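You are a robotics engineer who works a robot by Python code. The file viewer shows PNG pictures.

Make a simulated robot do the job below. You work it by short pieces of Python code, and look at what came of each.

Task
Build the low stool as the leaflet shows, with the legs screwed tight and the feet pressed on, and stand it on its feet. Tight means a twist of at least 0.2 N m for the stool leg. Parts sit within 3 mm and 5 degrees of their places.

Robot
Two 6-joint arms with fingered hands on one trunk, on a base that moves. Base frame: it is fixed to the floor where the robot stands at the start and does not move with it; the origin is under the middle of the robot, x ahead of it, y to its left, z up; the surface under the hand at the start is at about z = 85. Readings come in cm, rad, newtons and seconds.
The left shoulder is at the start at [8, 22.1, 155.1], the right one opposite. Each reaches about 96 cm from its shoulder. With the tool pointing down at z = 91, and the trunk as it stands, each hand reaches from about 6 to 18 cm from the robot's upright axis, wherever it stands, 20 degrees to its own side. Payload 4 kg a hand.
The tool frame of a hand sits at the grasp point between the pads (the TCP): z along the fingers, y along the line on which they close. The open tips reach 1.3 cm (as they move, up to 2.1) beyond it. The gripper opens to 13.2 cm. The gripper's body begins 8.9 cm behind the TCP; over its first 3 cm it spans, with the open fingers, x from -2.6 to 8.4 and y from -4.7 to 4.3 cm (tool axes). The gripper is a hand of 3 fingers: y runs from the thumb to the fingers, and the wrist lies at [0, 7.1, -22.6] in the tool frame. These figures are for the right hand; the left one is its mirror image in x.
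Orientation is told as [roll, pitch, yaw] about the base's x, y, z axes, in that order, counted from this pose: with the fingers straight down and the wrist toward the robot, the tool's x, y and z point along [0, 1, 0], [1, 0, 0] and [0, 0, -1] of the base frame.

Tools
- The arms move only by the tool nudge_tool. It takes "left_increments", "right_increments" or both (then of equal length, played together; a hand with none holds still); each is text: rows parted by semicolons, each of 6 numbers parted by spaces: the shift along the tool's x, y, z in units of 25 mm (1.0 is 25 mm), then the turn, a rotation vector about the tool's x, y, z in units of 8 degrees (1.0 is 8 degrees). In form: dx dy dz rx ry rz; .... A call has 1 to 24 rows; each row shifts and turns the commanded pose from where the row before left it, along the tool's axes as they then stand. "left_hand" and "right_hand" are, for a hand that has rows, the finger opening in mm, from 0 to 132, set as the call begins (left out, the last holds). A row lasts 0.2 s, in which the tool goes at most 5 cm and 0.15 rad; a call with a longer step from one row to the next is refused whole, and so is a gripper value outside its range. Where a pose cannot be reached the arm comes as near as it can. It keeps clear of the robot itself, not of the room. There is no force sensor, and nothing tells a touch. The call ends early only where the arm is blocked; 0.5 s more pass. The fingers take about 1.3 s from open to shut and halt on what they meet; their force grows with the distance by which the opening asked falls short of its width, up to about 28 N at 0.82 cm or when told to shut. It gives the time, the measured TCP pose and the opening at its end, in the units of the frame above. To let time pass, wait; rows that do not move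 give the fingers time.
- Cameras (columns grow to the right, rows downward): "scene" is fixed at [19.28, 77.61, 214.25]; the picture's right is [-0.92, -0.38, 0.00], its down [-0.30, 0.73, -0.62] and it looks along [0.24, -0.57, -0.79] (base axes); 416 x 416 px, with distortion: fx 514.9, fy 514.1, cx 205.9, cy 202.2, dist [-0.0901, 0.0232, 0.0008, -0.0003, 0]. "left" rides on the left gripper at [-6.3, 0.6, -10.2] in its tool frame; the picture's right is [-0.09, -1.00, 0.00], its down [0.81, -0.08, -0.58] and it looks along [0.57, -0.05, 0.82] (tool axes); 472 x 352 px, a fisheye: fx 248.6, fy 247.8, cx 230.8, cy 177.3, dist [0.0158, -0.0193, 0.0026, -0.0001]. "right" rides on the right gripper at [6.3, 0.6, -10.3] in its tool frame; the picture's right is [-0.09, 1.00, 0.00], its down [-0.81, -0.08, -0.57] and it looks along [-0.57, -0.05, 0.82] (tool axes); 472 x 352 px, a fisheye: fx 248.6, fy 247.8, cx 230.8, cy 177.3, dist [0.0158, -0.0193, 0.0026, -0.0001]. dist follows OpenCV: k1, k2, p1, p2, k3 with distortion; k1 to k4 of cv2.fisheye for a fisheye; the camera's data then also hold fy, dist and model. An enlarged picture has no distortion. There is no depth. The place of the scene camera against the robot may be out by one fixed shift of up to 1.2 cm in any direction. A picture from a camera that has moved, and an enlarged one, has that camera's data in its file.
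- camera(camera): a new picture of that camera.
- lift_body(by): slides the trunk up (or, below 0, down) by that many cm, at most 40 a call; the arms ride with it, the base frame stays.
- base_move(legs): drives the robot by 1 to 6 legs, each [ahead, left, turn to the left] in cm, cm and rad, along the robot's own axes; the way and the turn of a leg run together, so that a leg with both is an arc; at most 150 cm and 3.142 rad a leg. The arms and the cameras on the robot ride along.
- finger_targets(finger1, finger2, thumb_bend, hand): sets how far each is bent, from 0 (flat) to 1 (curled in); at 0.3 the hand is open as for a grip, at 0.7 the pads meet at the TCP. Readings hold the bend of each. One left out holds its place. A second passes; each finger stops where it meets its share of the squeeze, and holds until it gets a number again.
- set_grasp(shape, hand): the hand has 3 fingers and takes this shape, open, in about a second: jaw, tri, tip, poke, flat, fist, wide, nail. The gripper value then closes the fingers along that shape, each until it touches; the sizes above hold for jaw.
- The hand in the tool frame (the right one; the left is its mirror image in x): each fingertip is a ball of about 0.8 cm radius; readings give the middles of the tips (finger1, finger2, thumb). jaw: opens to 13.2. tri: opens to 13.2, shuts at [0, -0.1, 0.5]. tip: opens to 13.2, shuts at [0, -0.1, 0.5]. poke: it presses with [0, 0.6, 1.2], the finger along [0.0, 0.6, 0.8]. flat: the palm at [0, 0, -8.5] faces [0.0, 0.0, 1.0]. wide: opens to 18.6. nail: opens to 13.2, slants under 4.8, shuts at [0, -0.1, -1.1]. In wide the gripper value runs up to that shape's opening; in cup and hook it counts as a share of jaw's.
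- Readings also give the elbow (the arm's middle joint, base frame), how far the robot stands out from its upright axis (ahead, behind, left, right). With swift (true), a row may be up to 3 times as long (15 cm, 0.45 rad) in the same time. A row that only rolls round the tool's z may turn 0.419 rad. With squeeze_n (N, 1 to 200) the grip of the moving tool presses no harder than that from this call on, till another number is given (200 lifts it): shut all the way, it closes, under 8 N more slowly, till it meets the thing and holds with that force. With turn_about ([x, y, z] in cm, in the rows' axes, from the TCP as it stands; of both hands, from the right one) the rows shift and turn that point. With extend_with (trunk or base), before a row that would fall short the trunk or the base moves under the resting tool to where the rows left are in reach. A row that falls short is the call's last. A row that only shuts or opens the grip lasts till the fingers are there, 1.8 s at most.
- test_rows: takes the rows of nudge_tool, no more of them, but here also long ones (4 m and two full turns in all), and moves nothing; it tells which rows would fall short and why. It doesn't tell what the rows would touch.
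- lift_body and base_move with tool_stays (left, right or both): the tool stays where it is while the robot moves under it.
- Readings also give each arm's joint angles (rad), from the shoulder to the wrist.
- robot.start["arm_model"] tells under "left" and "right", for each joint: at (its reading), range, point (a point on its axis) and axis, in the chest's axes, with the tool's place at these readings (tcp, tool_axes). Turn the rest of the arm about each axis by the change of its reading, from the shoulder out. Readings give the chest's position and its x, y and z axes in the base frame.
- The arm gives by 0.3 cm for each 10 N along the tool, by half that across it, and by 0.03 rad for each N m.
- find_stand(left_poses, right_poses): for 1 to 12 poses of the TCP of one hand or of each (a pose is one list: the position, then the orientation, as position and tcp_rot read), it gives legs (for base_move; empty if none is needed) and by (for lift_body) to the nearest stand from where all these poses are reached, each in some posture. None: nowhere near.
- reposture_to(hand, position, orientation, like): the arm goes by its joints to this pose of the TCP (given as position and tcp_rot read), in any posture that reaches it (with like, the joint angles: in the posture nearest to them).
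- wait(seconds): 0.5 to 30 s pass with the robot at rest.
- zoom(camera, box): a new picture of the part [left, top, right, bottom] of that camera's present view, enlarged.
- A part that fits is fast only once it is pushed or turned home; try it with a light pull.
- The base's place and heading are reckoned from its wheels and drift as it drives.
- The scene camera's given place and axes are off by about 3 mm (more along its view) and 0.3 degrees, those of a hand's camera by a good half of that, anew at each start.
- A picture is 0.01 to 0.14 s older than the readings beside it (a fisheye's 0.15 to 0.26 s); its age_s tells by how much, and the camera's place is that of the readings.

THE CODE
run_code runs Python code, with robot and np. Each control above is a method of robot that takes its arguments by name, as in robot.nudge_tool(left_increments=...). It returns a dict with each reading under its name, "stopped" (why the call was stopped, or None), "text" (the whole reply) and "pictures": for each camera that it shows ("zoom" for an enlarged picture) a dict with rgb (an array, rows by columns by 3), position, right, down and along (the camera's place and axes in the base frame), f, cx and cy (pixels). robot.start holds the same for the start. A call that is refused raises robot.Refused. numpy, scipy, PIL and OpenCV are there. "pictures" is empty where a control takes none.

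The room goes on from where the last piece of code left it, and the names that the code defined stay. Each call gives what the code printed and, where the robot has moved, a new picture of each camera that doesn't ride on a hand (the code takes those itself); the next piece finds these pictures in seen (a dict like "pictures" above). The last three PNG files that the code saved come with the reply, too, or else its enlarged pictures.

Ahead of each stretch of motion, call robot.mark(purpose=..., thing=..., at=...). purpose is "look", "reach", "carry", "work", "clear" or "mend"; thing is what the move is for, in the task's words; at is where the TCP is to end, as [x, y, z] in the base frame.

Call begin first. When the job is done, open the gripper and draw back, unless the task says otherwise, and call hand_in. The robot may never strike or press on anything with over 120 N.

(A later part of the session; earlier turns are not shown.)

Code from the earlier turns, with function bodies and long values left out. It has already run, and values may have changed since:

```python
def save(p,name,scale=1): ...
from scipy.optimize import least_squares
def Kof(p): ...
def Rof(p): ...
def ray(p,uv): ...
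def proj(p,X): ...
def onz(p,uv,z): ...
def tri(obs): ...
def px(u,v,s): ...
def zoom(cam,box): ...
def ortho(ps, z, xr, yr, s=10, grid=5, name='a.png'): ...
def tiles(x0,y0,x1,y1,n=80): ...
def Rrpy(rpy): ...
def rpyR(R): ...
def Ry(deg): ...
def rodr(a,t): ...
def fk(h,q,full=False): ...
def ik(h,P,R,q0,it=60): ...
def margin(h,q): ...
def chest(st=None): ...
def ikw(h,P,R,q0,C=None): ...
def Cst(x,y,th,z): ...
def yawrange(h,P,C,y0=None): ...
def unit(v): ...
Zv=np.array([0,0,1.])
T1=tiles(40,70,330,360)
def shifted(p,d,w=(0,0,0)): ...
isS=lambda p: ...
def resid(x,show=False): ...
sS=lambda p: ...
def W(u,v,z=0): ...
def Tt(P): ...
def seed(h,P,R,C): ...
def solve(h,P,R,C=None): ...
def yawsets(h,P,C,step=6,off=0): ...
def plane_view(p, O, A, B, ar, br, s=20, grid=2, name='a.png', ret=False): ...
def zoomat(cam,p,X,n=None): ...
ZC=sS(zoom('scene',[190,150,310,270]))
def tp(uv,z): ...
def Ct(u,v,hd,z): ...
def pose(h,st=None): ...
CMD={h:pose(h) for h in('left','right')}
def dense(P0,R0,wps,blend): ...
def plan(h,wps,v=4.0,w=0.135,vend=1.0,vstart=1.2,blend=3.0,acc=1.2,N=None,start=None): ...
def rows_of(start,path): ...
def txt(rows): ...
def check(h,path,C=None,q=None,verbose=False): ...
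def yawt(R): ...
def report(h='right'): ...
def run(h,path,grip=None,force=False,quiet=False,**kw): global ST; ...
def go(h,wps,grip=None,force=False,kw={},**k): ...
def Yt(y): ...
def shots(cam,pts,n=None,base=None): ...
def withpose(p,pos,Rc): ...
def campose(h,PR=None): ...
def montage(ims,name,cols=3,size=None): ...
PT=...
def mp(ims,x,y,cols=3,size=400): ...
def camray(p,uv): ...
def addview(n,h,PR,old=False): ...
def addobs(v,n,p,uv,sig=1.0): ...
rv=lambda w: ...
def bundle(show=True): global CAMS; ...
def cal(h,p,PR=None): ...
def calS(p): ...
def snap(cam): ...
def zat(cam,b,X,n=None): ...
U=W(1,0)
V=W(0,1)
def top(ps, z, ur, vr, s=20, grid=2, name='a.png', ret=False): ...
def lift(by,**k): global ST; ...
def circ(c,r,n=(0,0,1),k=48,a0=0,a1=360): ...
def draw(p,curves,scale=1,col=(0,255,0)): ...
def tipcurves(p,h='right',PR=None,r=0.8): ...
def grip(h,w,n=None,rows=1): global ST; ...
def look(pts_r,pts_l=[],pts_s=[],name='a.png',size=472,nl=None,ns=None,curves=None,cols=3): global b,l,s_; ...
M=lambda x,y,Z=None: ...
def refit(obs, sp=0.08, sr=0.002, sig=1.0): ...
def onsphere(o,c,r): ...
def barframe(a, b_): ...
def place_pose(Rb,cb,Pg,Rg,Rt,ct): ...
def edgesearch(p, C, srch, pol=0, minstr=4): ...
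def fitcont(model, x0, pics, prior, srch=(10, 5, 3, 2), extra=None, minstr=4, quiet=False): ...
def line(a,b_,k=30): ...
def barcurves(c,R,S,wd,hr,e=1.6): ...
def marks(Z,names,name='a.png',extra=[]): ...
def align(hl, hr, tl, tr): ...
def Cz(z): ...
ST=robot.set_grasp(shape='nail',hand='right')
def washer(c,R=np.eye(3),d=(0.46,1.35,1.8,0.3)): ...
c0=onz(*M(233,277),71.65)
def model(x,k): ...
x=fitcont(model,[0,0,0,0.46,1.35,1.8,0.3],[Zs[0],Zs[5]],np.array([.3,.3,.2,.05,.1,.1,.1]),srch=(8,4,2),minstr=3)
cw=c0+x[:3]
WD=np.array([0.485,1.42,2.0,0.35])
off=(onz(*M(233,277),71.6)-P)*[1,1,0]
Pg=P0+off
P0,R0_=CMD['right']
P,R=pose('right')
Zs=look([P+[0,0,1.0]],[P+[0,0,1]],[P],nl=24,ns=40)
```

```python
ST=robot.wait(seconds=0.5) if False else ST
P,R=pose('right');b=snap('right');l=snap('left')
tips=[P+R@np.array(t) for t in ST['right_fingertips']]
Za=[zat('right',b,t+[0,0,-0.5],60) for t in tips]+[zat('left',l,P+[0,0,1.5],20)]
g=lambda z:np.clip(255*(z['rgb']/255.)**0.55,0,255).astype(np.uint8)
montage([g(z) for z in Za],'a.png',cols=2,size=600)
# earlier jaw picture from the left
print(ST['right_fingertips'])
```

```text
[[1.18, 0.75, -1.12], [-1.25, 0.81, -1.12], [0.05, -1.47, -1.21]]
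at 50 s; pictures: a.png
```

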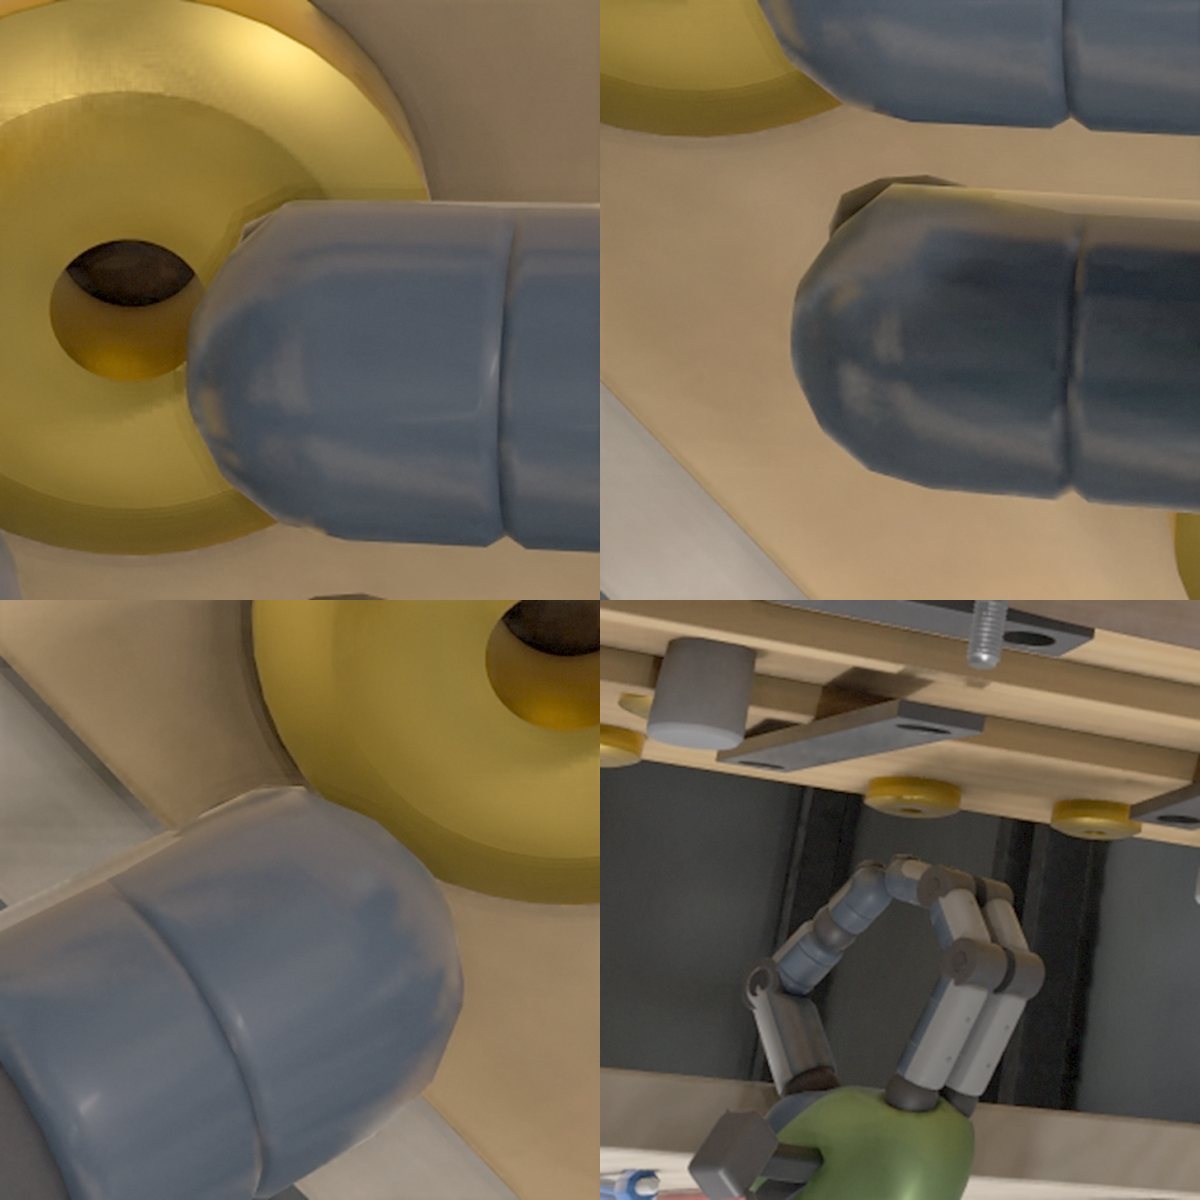

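```python
P,R=pose('right');cw=onz(*mp(Za,131,310,2,600),71.65);print(Tt(cw),R.T@(cw-P))
P0,R0_=CMD['right'];Rg=R0_@rv([np.radians(2.5),0,0]);print((Rg@[0,3.2,0])[2])
Pg=P0+(cw-P)*[1,1,0];Pg[2]=70.68;Pg-=(Rg@[0,0,-1.0])*[1,1,0]
robot.mark(purpose='mend',thing='first washer',at=Pg.tolist())
path=plan('right',[(Pg+[0,0,2.6],Rg),(Pg,Rg)],v=0.9,vstart=0.2,vend=0.4,acc=0.3)
path=[CMD['right']]*2+path
run('right',path,grip=48,squeeze_n=8)
print(ST['right_fingertips'])
grip('right',0,8)
P,R=pose('right')
Zs=look([P+[0,0,1.0],P+R@[0,-2,-1],P+R@[0,2,-1]],[P+[0,0,1]],[P],nl=20,ns=30)
```

```text
[ 57.926 -37.245  71.65 ] [-0.074 -0.21   1.95 ]
-0.1395820395690752
right t=51.9 tab [ 57.841 -37.309  70.68 ] yaw_t 60.2 err [0.028 0.063 0.   ] [-0.     0.     0.004] w 4.81 chest z 142.14 stopped: None
[[1.22, 3.2, -1.09], [-1.2, 3.18, -1.16], [-0.03, -3.33, -1.16]]
right t=53.4 tab [ 57.85  -37.256  70.61 ] yaw_t 60.2 err [ 0.037  0.116 -0.07 ] [-0.     0.     0.004] w 2.97 chest z 142.13 stopped: None
[[1.22, 2.21, -1.07], [-1.18, 1.96, -1.04], [0.03, -2.39, -1.27]] [0.67, 0.68, 0.48]
at 53 s; pictures: scene, a.png
```

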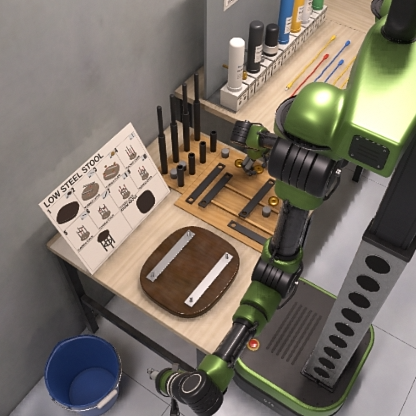

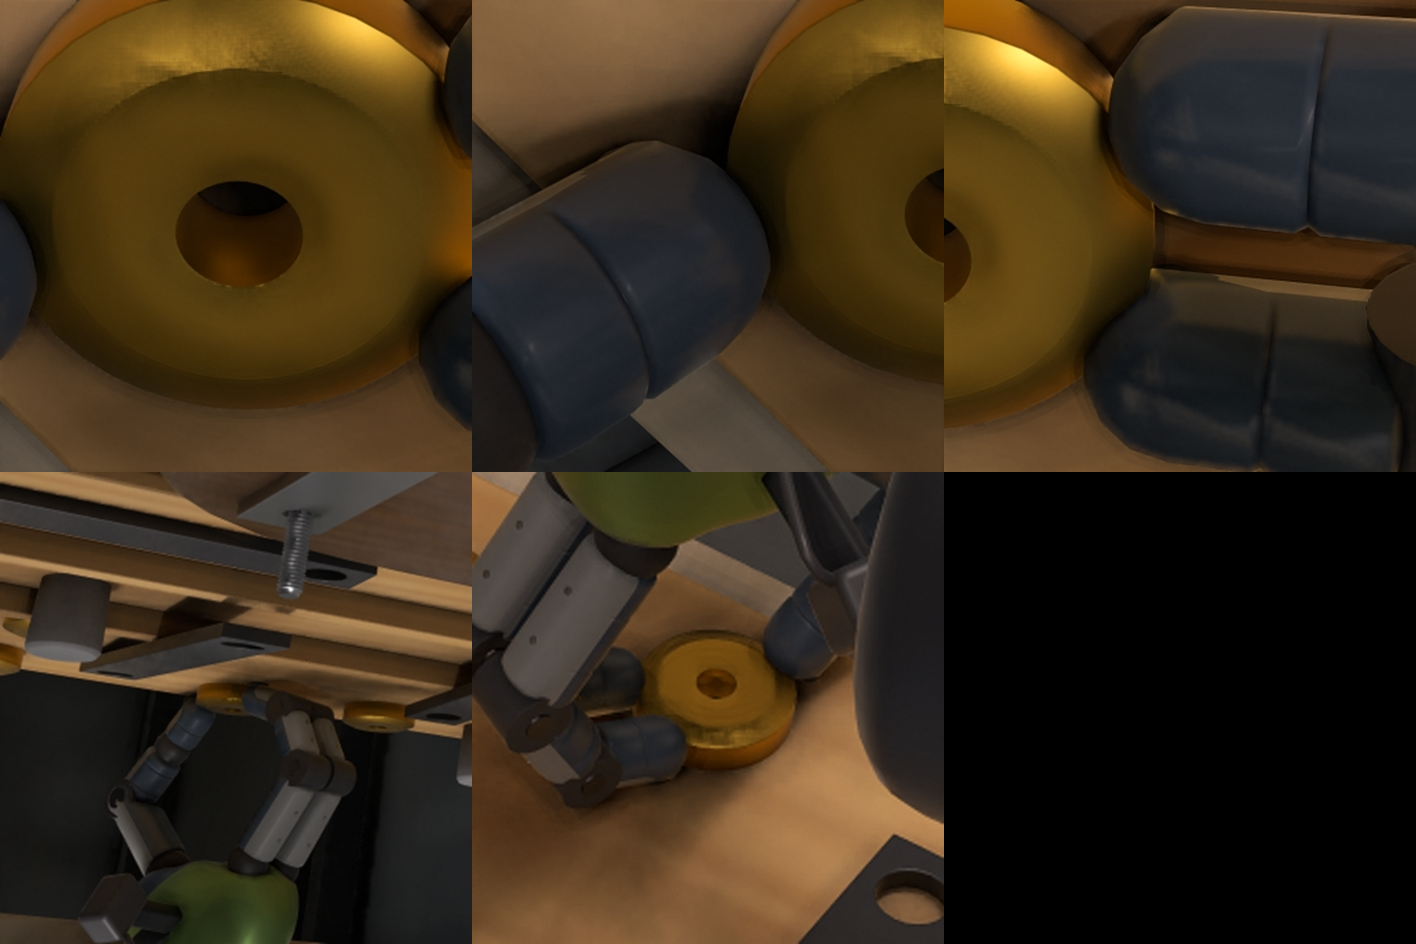

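```python
robot.mark(purpose='carry',thing='first washer',at=[*PT['FR'][:2],73.6])
P0,R0_=CMD['right']
go('right',[(P0+[0,0,1.2],R0_)],v=0.6,vstart=0.3,vend=0.6,acc=0.3)
print(ST['right_fingertips'])
P,R=pose('right')
Zs=look([P+[0,0,1.0]],[P+[0,0,1]],[P],nl=20,ns=30)
```

```text
right t=54.4 tab [ 58.108 -37.365  71.71 ] yaw_t 60.2 err [ 0.295  0.007 -0.17 ] [-0.     0.     0.004] w 2.56 chest z 142.13 stopped: None
[[1.29, 2.01, -1.18], [-1.17, 1.71, -1.19], [-0.04, -2.16, -1.18]]
at 54 s; pictures: scene, a.png
```

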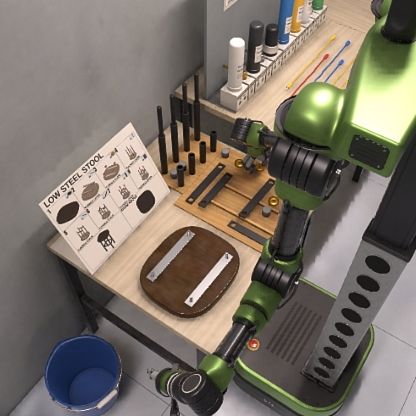

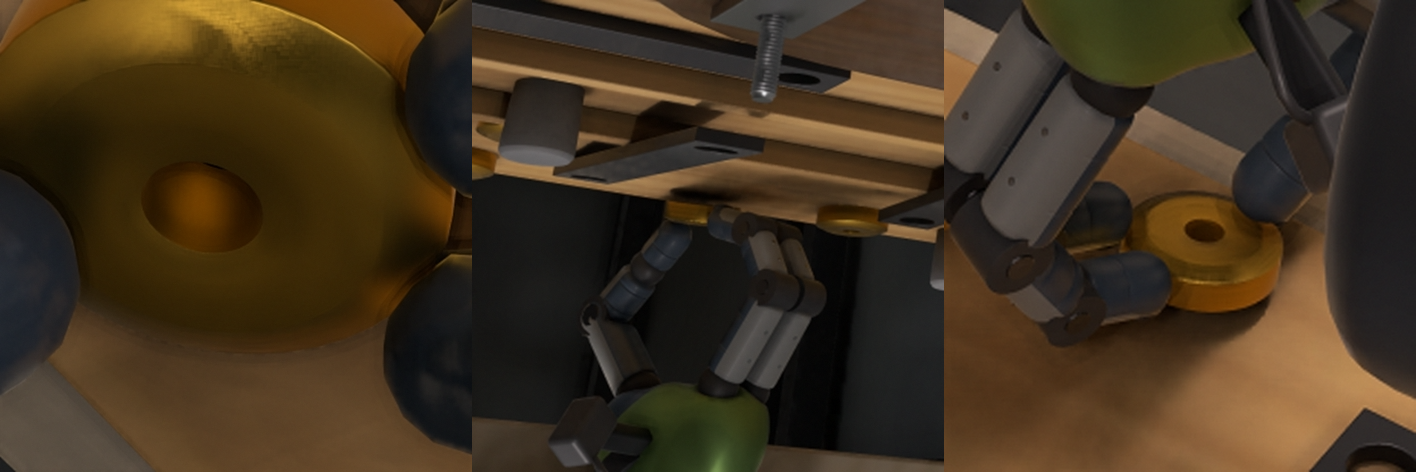

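```python
Zw=[Zs[0],zat('right',b,P+R@[0,-1.5,-0.5]),zat('right',b,P+R@[0,1.5,-0.5]),zat('right',b,P+R@[1.5,0,-0.5])]
def fitcircle_pts(obs,r,c0,n0):
    def f(x):
        n=unit(n0+x[3]*U+x[4]*V);out=[]
        for (p,uv),rr,dz in obs:
            d=ray(p,uv);o=p['position'];c=c0+x[:3]-n*dz;X=o+d*((c-o)@n)/(d@n);out.append((np.linalg.norm(X-c)-rr)/0.01)
        return np.r_[out,x[:3]/1,x[3:]/0.5]
    s=least_squares(f,np.zeros(5));return c0+s.x[:3],unit(n0+s.x[3]*U+s.x[4]*V),np.abs(s.fun[:-5]).max()
obs=[(M(*q),0.485,0) for q in [(142,200),(190,163),(235,175),(262,212),(215,251),(165,236)]]+[(M(*q),1.42,0) for q in [(100,75),(180,64),(290,82),(350,135)]]
c,n,e=fitcircle_pts(obs,0,P+[0,0,0.8],Zv);print(Tt(c),R.T@n,np.degrees(np.arccos(n[2])),e,R.T@(c-P))
print(Tt(tri([M(202,207),M(1202,231)])[0]))
print('lowest',c[2]-1.05*n[2]-2*np.hypot(n[0],n[1]))
montage([g(z) for z in Zw]+[g(Zs[1]),g(Zs[2])],'a.png',size=472)
```

```text
[ 58.017 -37.643  72.219] [-0.155 -0.131 -0.979] 10.275623227259848 4.436711800092952 [-0.058 -0.309 -0.496]
[ 57.63  -37.409  72.514]
lowest 70.82883406071419
at 54 s; pictures: a.png
```

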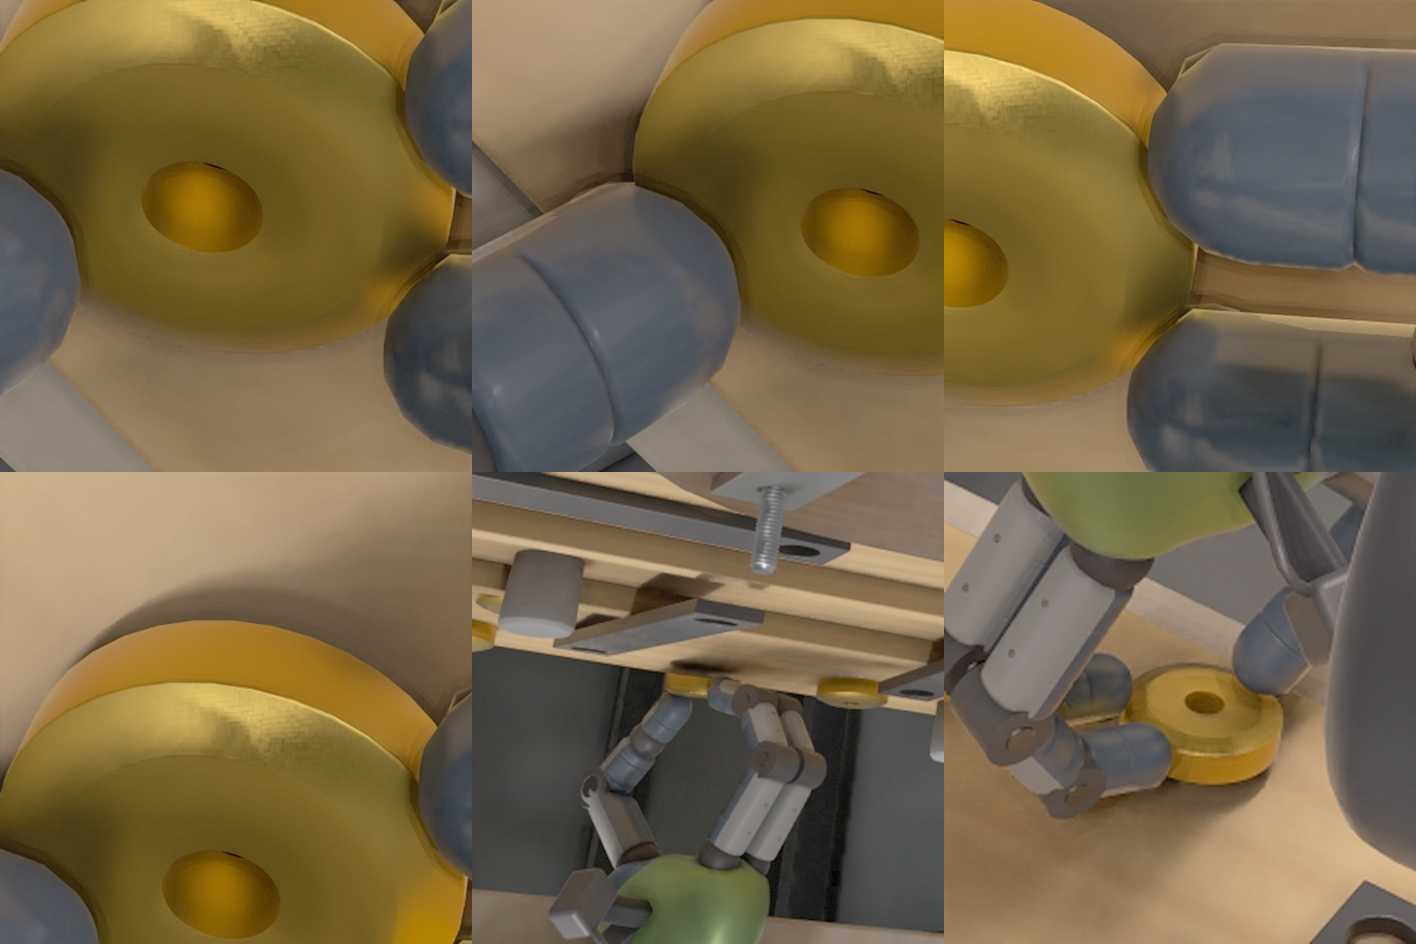

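```python
P0,R0_=CMD['right']
robot.mark(purpose='mend',thing='first washer',at=(P0+R0_@[0,3,0]+[0,0,2]).tolist())
go('right',[(P0+[0,0,-1.0],R0_)],v=0.6)
grip('right',48)
P0,R0_=CMD['right']
go('right',[(P0+[0,0,2.2],R0_),(P0+[0,0,4]+Yt(60)@[0,2.8,0],Yt(60))],v=2,blend=1.5)
def fingers(f,t,h='right'):
    global ST
    a={}
    if f is not None:a.update(finger1=f,finger2=f)
    if t is not None:a.update(thumb_bend=t)
    ST=robot.finger_targets(hand=h,**a);print(ST[h+'_fingertips'],ST[h+'_bend'],ST[h+'_width'],ST['stopped'])
fingers(0.76,0.37)
P,R=pose('right')
Zs=look([PT['w2']],[P+[0,0,3]],[P+R@[0,-3,0]],nl=36,ns=40);montage([g(z) for z in Zs],'a.png',size=472);save(b,'b.png',2)
```

```text
right t=55.3 tab [ 57.895 -37.421  71.01 ] yaw_t 60.2 err [ 0.082 -0.048  0.13 ] [-0.004  0.002  0.003] w 2.53 chest z 142.15 stopped: None
right t=56.5 tab [ 58.149 -37.459  70.7  ] yaw_t 60.2 err [ 0.335 -0.086 -0.18 ] [ 0.002 -0.001  0.004] w 4.83 chest z 142.13 stopped: None
[[1.19, 3.2, -1.13], [-1.19, 3.15, -1.08], [-0.01, -3.55, -1.07]] [0.59, 0.59, 0.48]
right t=57.8 tab [ 59.378 -34.969  74.84 ] yaw_t 60.2 err [ 0.164 -0.021 -0.04 ] [-0.006  0.006  0.003] w 4.77 chest z 142.13 stopped: None
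[[1.15, 2.27, -0.51], [-1.22, 2.28, -0.6], [0.06, -3.44, -0.29]] [0.64, 0.64, 0.48] 4.37 None
at 59 s; pictures: scene, a.png, b.png
```

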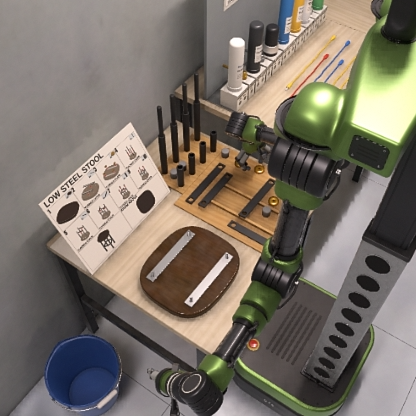

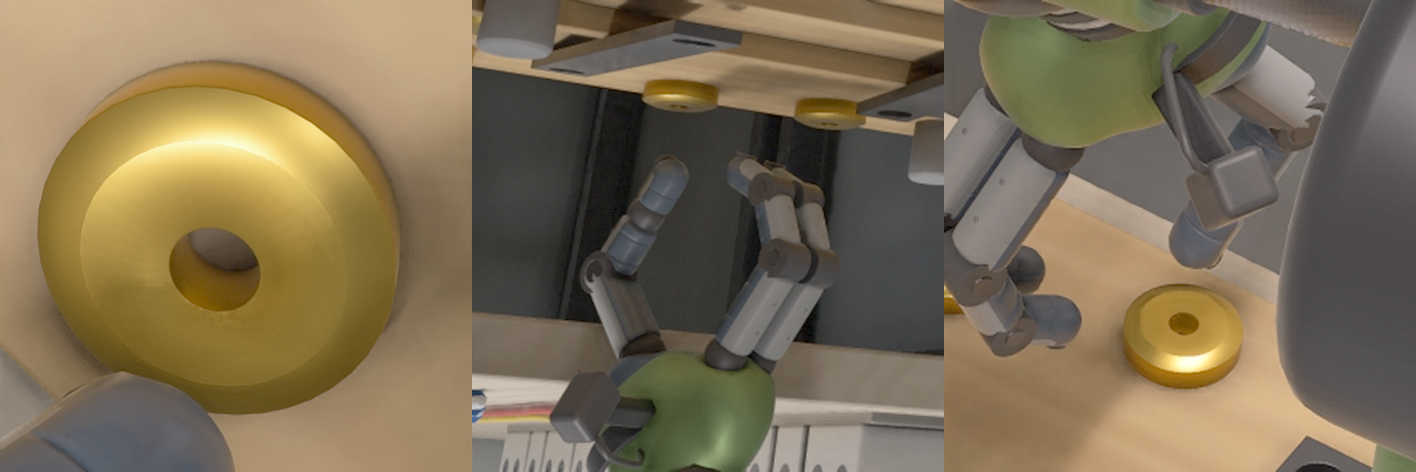

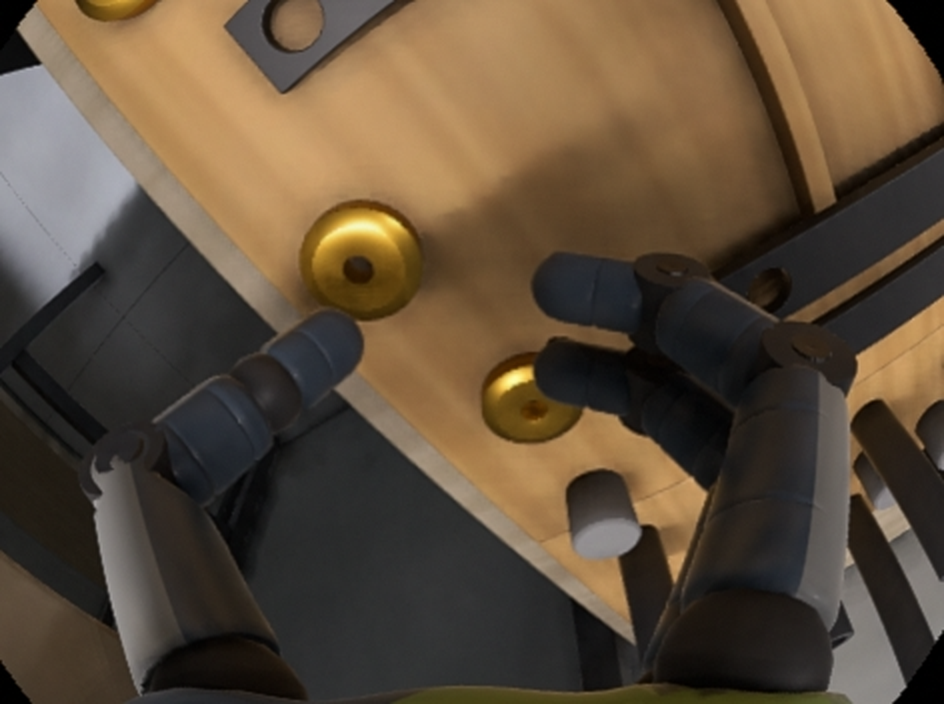

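```python
r=robot.camera(camera='right');print(r.keys(),r['text'])
ST=robot.wait(seconds=0.5);print(ST['clock'],ST['right_fingertips'],ST['right_bend'])
Zs=look([PT['w2']],[P+[0,0,3]],[P+R@[0,-3,0]],nl=36,ns=40);montage([g(z) for z in Zs],'a.png',size=472)
```

```text
dict_keys(['stopped', 'text', 'taken', 'pictures']) taken
59.7 [[1.26, 1.91, -0.41], [-1.2, 1.81, -0.5], [0.06, -3.92, -0.13]] [0.67, 0.67, 0.48]
at 60 s; pictures: scene, a.png
```

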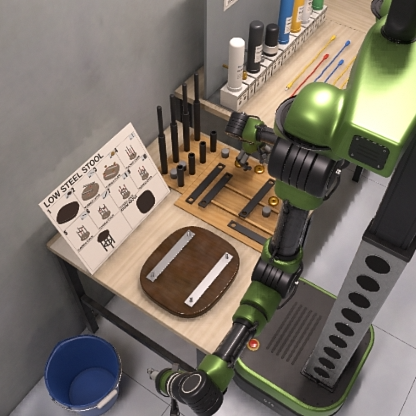

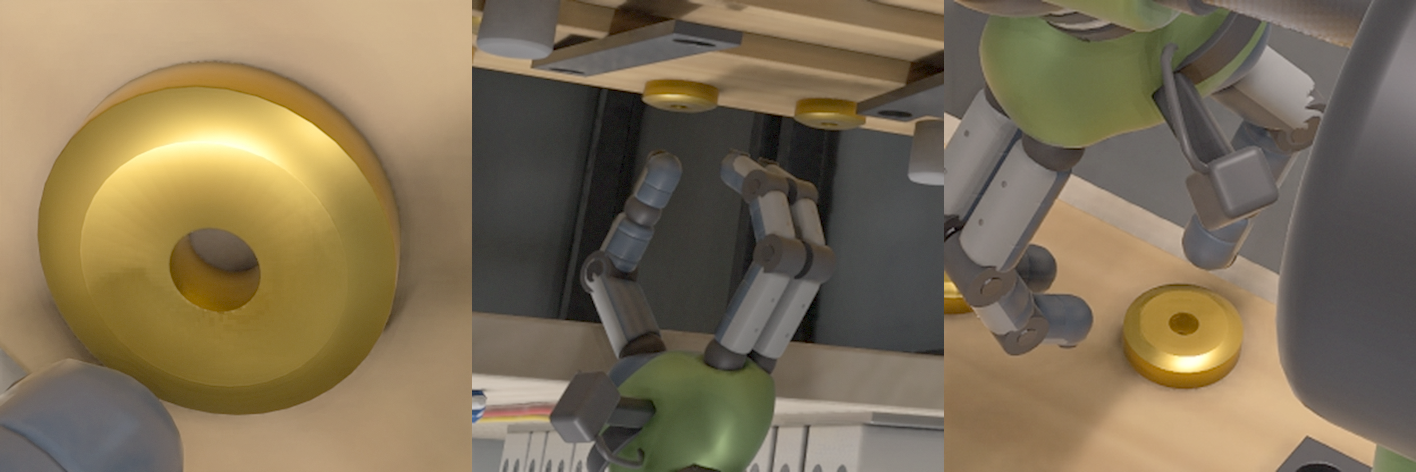

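```python
ST=robot.nudge_tool(right_increments='0 0 0 0 0 0',squeeze_n=20);print(ST['clock'],ST['right_fingertips'],ST['right_bend'])
fingers(0.76,0.37);print(ST['clock'])
Zs=look([PT['w2']],[P+[0,0,3]],[P+R@[0,-3,0]],nl=36,ns=40);montage([g(z) for z in Zs],'a.png',size=472)
```

```text
60.6 [[1.18, 0.64, 0.04], [-1.15, 0.6, 0.01], [-0.02, -6.01, 0.4]] [0.72, 0.72, 0.39]
[[1.18, -0.23, -0.18], [-1.22, -0.35, -0.25], [-0.01, -6.41, 0.39]] [0.76, 0.76, 0.37] 4.83 None
61.5
at 62 s; pictures: scene, a.png
```

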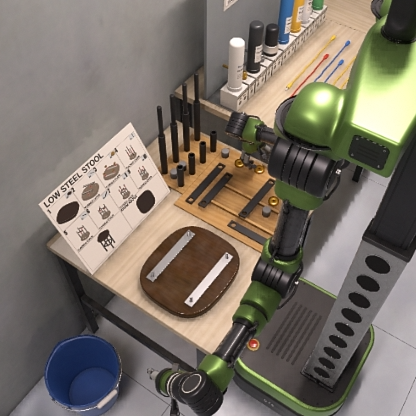

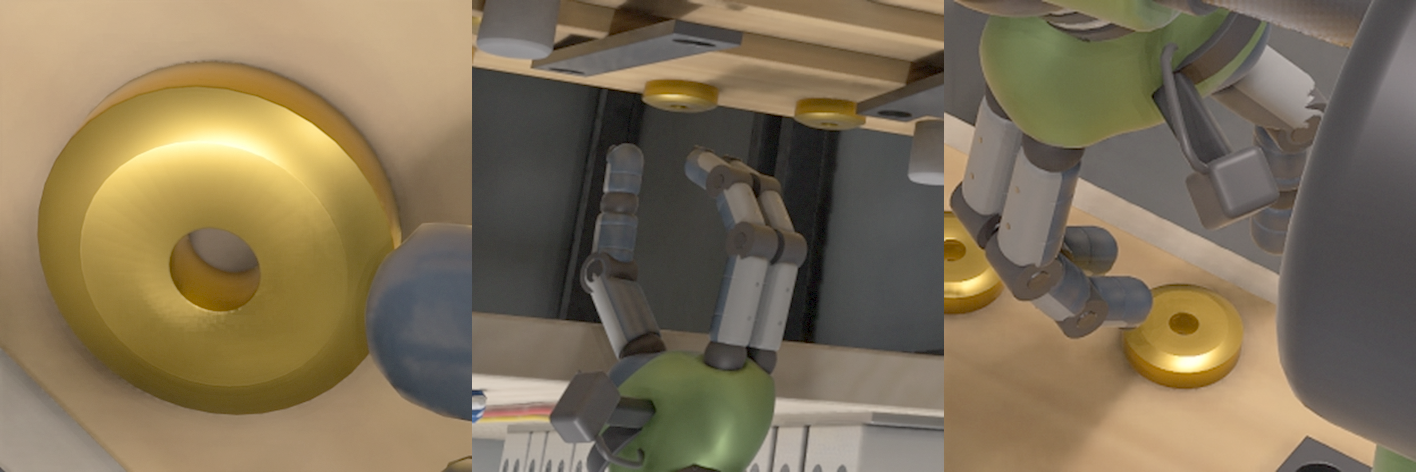

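```python
P,R=pose('right');cw=onz(*M(215,269),71.65);cw2=onz(*M(1183,323),71.65);print(Tt(cw),Tt(cw2),Tt(cw-P+CMD['right'][0]))
fingers(0.80,0.33)
TIPS=np.array(ST['right_fingertips'])
def washer_pose(c,yaw,tips,hf=1.02,ht=0.92,gap=0.2,zb=70.6):
    f=(tips[0]+tips[1])/2;f[0]=0;t=tips[2].copy();t[0]=0;t=np.array([0,-6.3,0.39])
    lean=np.arctan2(t[2]-f[2],f[1]-t[1])-(hf-ht)/5.3
    R=Yt(yaw)@rv([lean,0,0]);F=np.r_[c[:2],zb+hf]+Yt(yaw)[:,1]*(2.46+gap)
    return F-R@f,R,np.degrees(lean)
Pg,Rg,ln=washer_pose(cw-P+CMD['right'][0],60,TIPS);print(Tt(Pg),ln,[Tt(Pg+Rg@t) for t in TIPS])
go('right',[(Pg+[0,0,2.2],Rg),(Pg,Rg)],v=1.2,vend=0.4,acc=0.4,blend=1,kw=dict(squeeze_n=12))
print(ST['right_fingertips'])
P,R=pose('right')
Zs=look([cw],[cw+[0,0,1]],[cw],nl=20,ns=30);montage([g(z) for z in Zs],'a.png',size=472)
```

```text
[ 57.75 -37.43  71.65] [ 57.358 -37.212  71.65 ] [ 57.576 -37.41   71.69 ]
[[1.15, -0.82, -0.79], [-1.23, -0.78, -0.87], [-0.05, -7.05, 0.42]] [0.8, 0.8, 0.33] 4.94 None
[ 59.216 -34.57   70.648] 11.425692971830625 [array([ 57.896, -34.556,  71.585]), array([ 59.985, -35.698,  71.655]), array([ 55.763, -40.652,  71.633])]
right t=64.0 tab [ 59.482 -34.497  70.63 ] yaw_t 60.2 err [ 0.266  0.073 -0.018] [-0.     0.005  0.002] w 4.96 chest z 142.14 stopped: None
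[[1.15, -0.82, -0.79], [-1.23, -0.78, -0.87], [-0.05, -7.05, 0.42]]
at 64 s; pictures: scene, a.png
```

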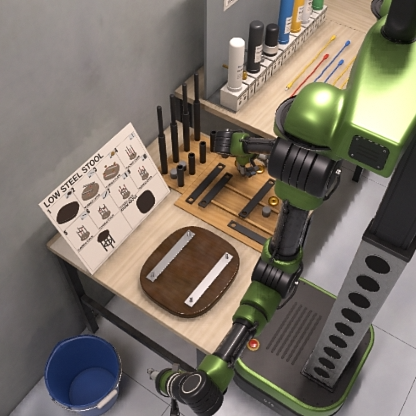

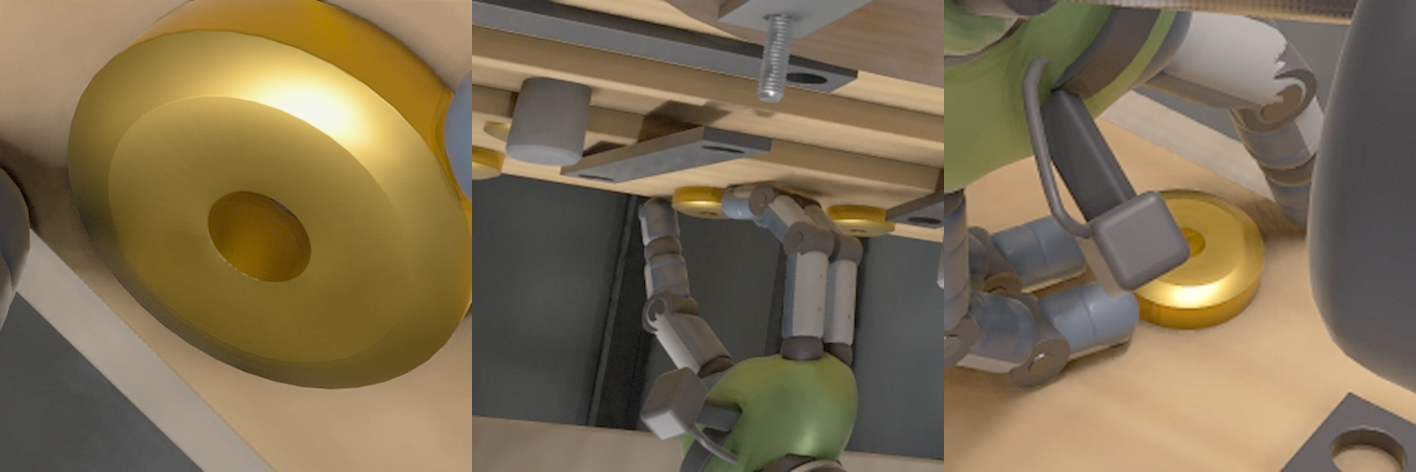

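```python
P0,R0_=CMD['right']
go('right',[(P0+[0,0,-0.1],R0_)],quiet=True) if False else go('right',[(P0+[0,0,-0.1],R0_)])
fingers(None,0.5)
robot.mark(purpose='carry',thing='first washer',at=[*PT['FR'][:2],73.6])
P0,R0_=CMD['right']
go('right',[(P0+[0,0,1.8],R0_)],v=0.8,vstart=0.3,vend=0.8,acc=0.3)
print(ST['right_fingertips'])
P,R=pose('right');cw=P+R@[0,-3.4,-0.3]
Zs=look([cw],[cw+[0,0,1]],[cw],nl=20,ns=30);montage([g(z) for z in Zs],'a.png',size=472)
```

```text
right t=64.9 tab [ 59.5   -34.483  70.59 ] yaw_t 60.2 err [0.284 0.087 0.042] [-0.002  0.006  0.002] w 4.92 chest z 142.14 stopped: None
[[1.21, -0.75, -0.82], [-1.24, -0.87, -0.83], [-0.01, -6.79, 0.42]] [0.8, 0.8, 0.34] 4.69 None
right t=67.0 tab [ 59.356 -34.575  72.34 ] yaw_t 60.1 err [ 0.14  -0.005 -0.008] [0.    0.003 0.002] w 4.38 chest z 142.1 stopped: None
[[1.2, -0.86, -0.95], [-1.21, -0.78, -0.88], [0.01, -6.46, 0.51]]
at 67 s; pictures: scene, a.png
```

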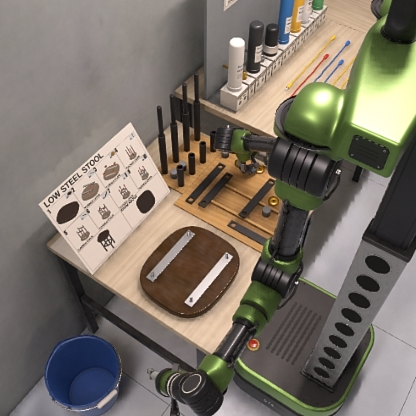

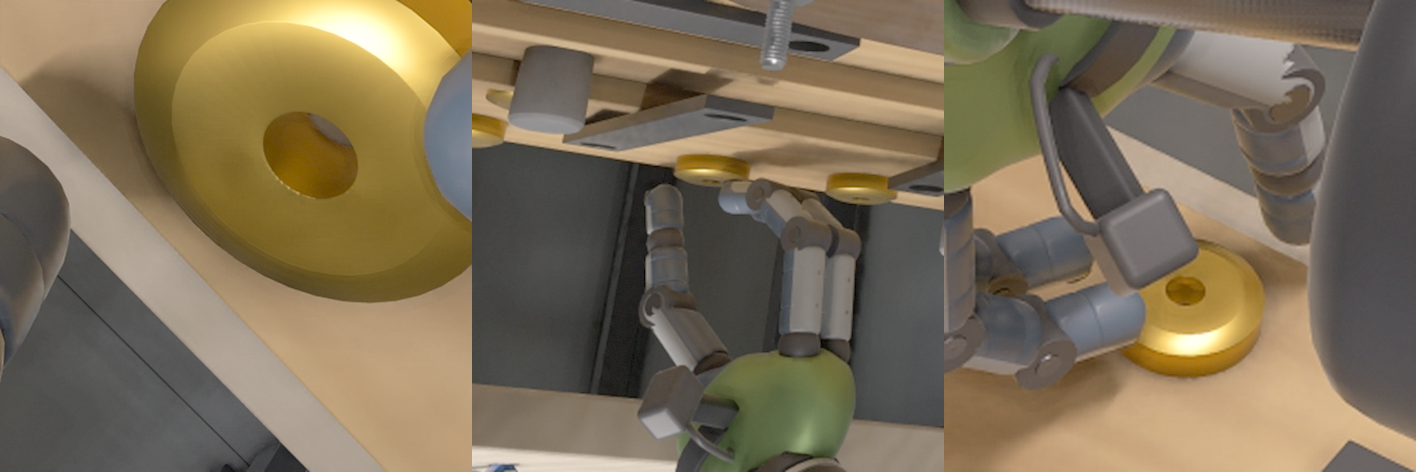

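```python
ST=robot.wait(seconds=0.5);print(ST['clock'],ST['right_fingertips'],ST['right_bend'])
top([calS(z) for z in T1 if 0],70.6,(50,70),(-45,-30),name=None) if False else None
zs=[calS(zoom('scene',[215,130,275,190]))]
ZC2=calS(ZC)
top([ZC2],70.6,(40,76),(-45,-22),s=28,grid=1,name='a.png')
```

```text
67.5 [[1.2, -0.86, -0.95], [-1.21, -0.78, -0.88], [0.01, -6.46, 0.51]] [0.8, 0.8, 0.35]
at 67 s; pictures: scene, a.png
```

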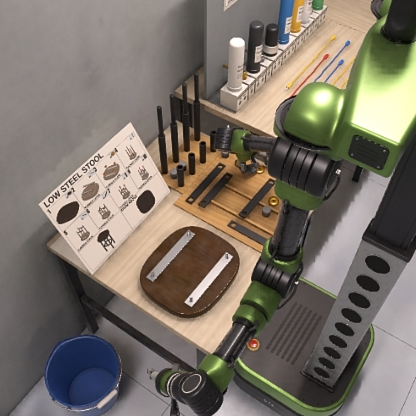

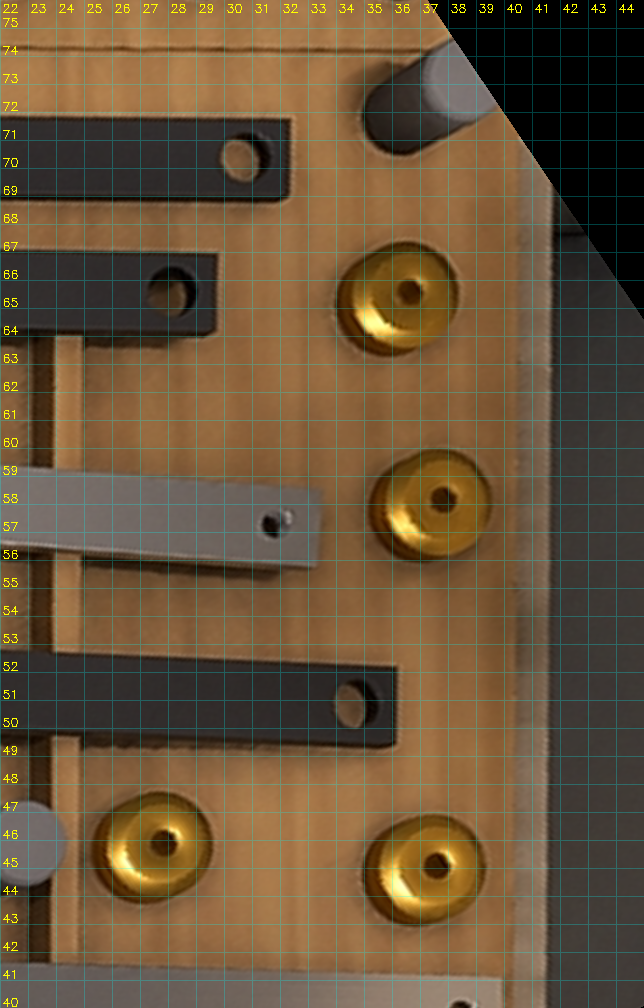

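```python
P,R=pose('right');cw=onz(*M(310,155),71.65-(CMD['right'][0][2]-P[2]));cw2=onz(*M(1185,291),71.65);print(Tt(cw),Tt(cw2),Tt(cw-P+CMD['right'][0]))
TIPS=np.array([[1.2,-0.82,-0.87],[-1.2,-0.82,-0.87],[0,-6.46,0.48]])
Pg,Rg,ln=washer_pose(cw-P+CMD['right'][0],60,TIPS,hf=1.0,ht=1.02,gap=0.25);print(Tt(Pg),ln,[Tt(Pg+Rg@t) for t in TIPS])
robot.mark(purpose='mend',thing='first washer',at=Pg.tolist())
go('right',[(Pg+[0,0,1.2],Rg),(Pg,Rg)],v=0.8,vend=0.4,acc=0.4,blend=0.5,kw=dict(squeeze_n=16))
print(ST['right_fingertips'])
fingers(None,0.5)
P,R=pose('right')
Zs=look([cw],[cw+[0,0,1]],[cw],nl=20,ns=30);montage([g(z) for z in Zs],'a.png',size=472)
```

```text
[ 57.737 -37.638  71.632] [ 57.317 -37.183  71.65 ] [ 57.607 -37.631  71.65 ]
[ 59.262 -34.764  70.566] 13.165002886646315 [array([ 57.923, -34.684,  71.6  ]), array([ 60.001, -35.884,  71.6  ]), array([ 56.063, -40.306,  71.57 ])]
right t=68.6 tab [ 59.464 -34.603  70.61 ] yaw_t 60.2 err [0.201 0.161 0.044] [-0.001  0.004  0.003] w 4.33 chest z 142.11 stopped: None
[[1.2, -0.92, -0.85], [-1.25, -0.87, -0.94], [0.01, -6.46, 0.51]]
[[1.28, -0.79, -0.91], [-1.22, -0.86, -0.79], [0.04, -5.68, 0.47]] [0.8, 0.8, 0.39] 3.68 None
at 70 s; pictures: scene, a.png
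```

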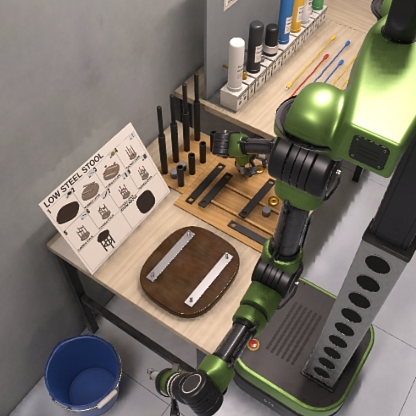

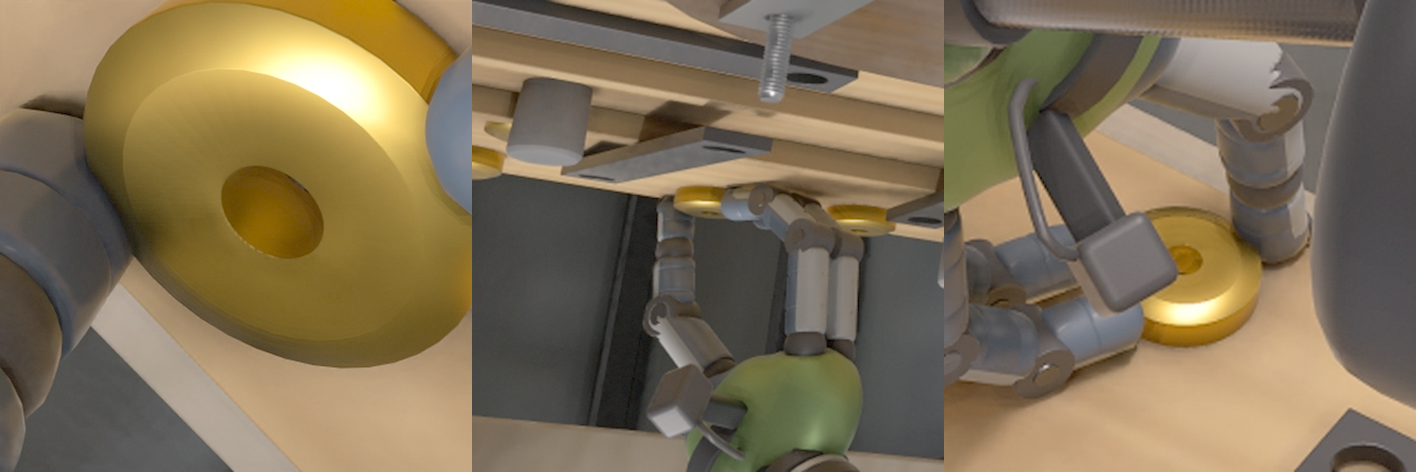

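```python
robot.mark(purpose='carry',thing='first washer',at=[*PT['FR'][:2],73.6])
P0,R0_=CMD['right']
go('right',[(P0+[0,0,2.0],R0_)],v=0.8,vstart=0.3,vend=0.8,acc=0.3)
print(ST['right_fingertips'])
P,R=pose('right');cw=P+R@[0,-3.2,-0.3]
Zs=look([cw],[cw+[0,0,1]],[cw],nl=20,ns=30);montage([g(z) for z in Zs],'a.png',size=472)
```

```text
right t=71.0 tab [ 59.421 -34.786  72.42 ] yaw_t 60.2 err [ 0.158 -0.022 -0.146] [0.    0.003 0.004] w 3.46 chest z 142.1 stopped: None
[[1.28, -0.79, -0.91], [-1.22, -0.86, -0.79], [0.01, -5.39, 0.61]]
at 71 s; pictures: scene, a.png
```

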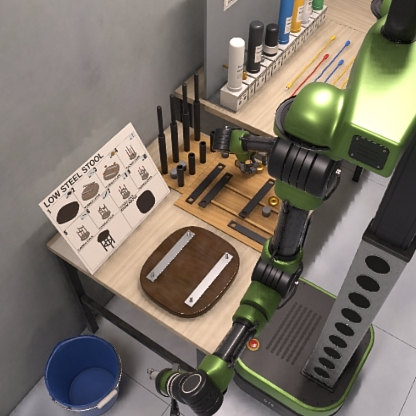

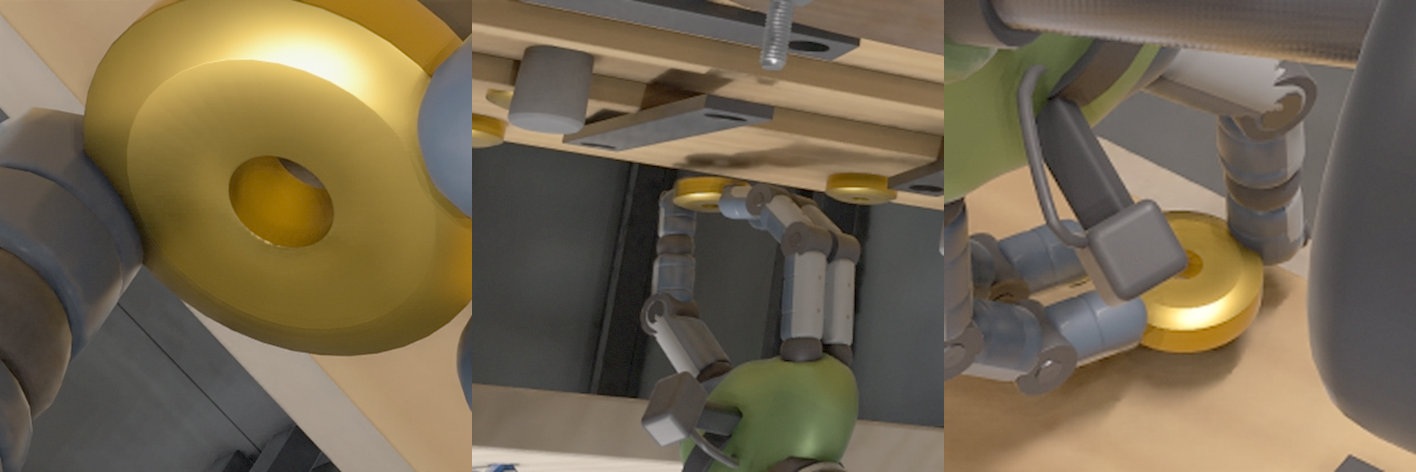

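```python
def nrm(x): return unit(Zv+x[0]*U+x[1]*V)
def wcurves(c,n,p=None):
    cs=[circ(c,WD[0],n,40),circ(c,WD[1],n,70),circ(c-n*WD[3],WD[2],n,90)]
    if p is not None:
        t=(p['position']-c);a=np.degrees(np.arctan2(t@V,t@U));cs.append(circ(c-n*WH,WD[2],n,40,a-70,a+70))
    return cs
WH=1.05
def fitwasher(pics,c0,n0=(0,0),srch=(14,8,4,2),sz=0.3):
    def model(x,k): return wcurves(c0+x[:3],nrm(x[3:5]),pics[k])
    x=fitcont(model,[0,0,0,*n0],pics,np.array([.3,.3,sz,.1,.1]),srch=srch,minstr=3)
    return c0+x[:3],nrm(x[3:5]),[draw(p,model(x,k),472/p['rgb'].shape[0]) for k,p in enumerate(pics)]
# washer sizes from the picture of it lying flat
Zflat=zat('right',b,PT['w1'])
c0,e=tri([M(281,202),M(1186,263)]);print(Tt(c0),e)
pics=[Zs[0],zat('right',b,c0+R@[1.5,0,0]),zat('right',b,c0+R@[-1,0,0])]
c,n,ims=fitwasher(pics,onz(*M(281,202),73.35));print(Tt(c),Tt(n),R.T@(c-P),R.T@n)
montage(ims+[draw(z,wcurves(c,n,z),472/z['rgb'].shape[0]) for z in Zs[1:]],'a.png',size=472)
```

```text
[ 58.506 -39.49   70.407] [0.07, 0.07]
fit {0: (137, 0.47), 1: (108, 0.52), 2: (140, 0.5)}
[ 57.919 -37.384  72.898] [0.03  0.087 0.996] [ 0.014 -3.031  0.222] [ 0.02 -0.14 -0.99]
at 71 s; pictures: a.png
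```

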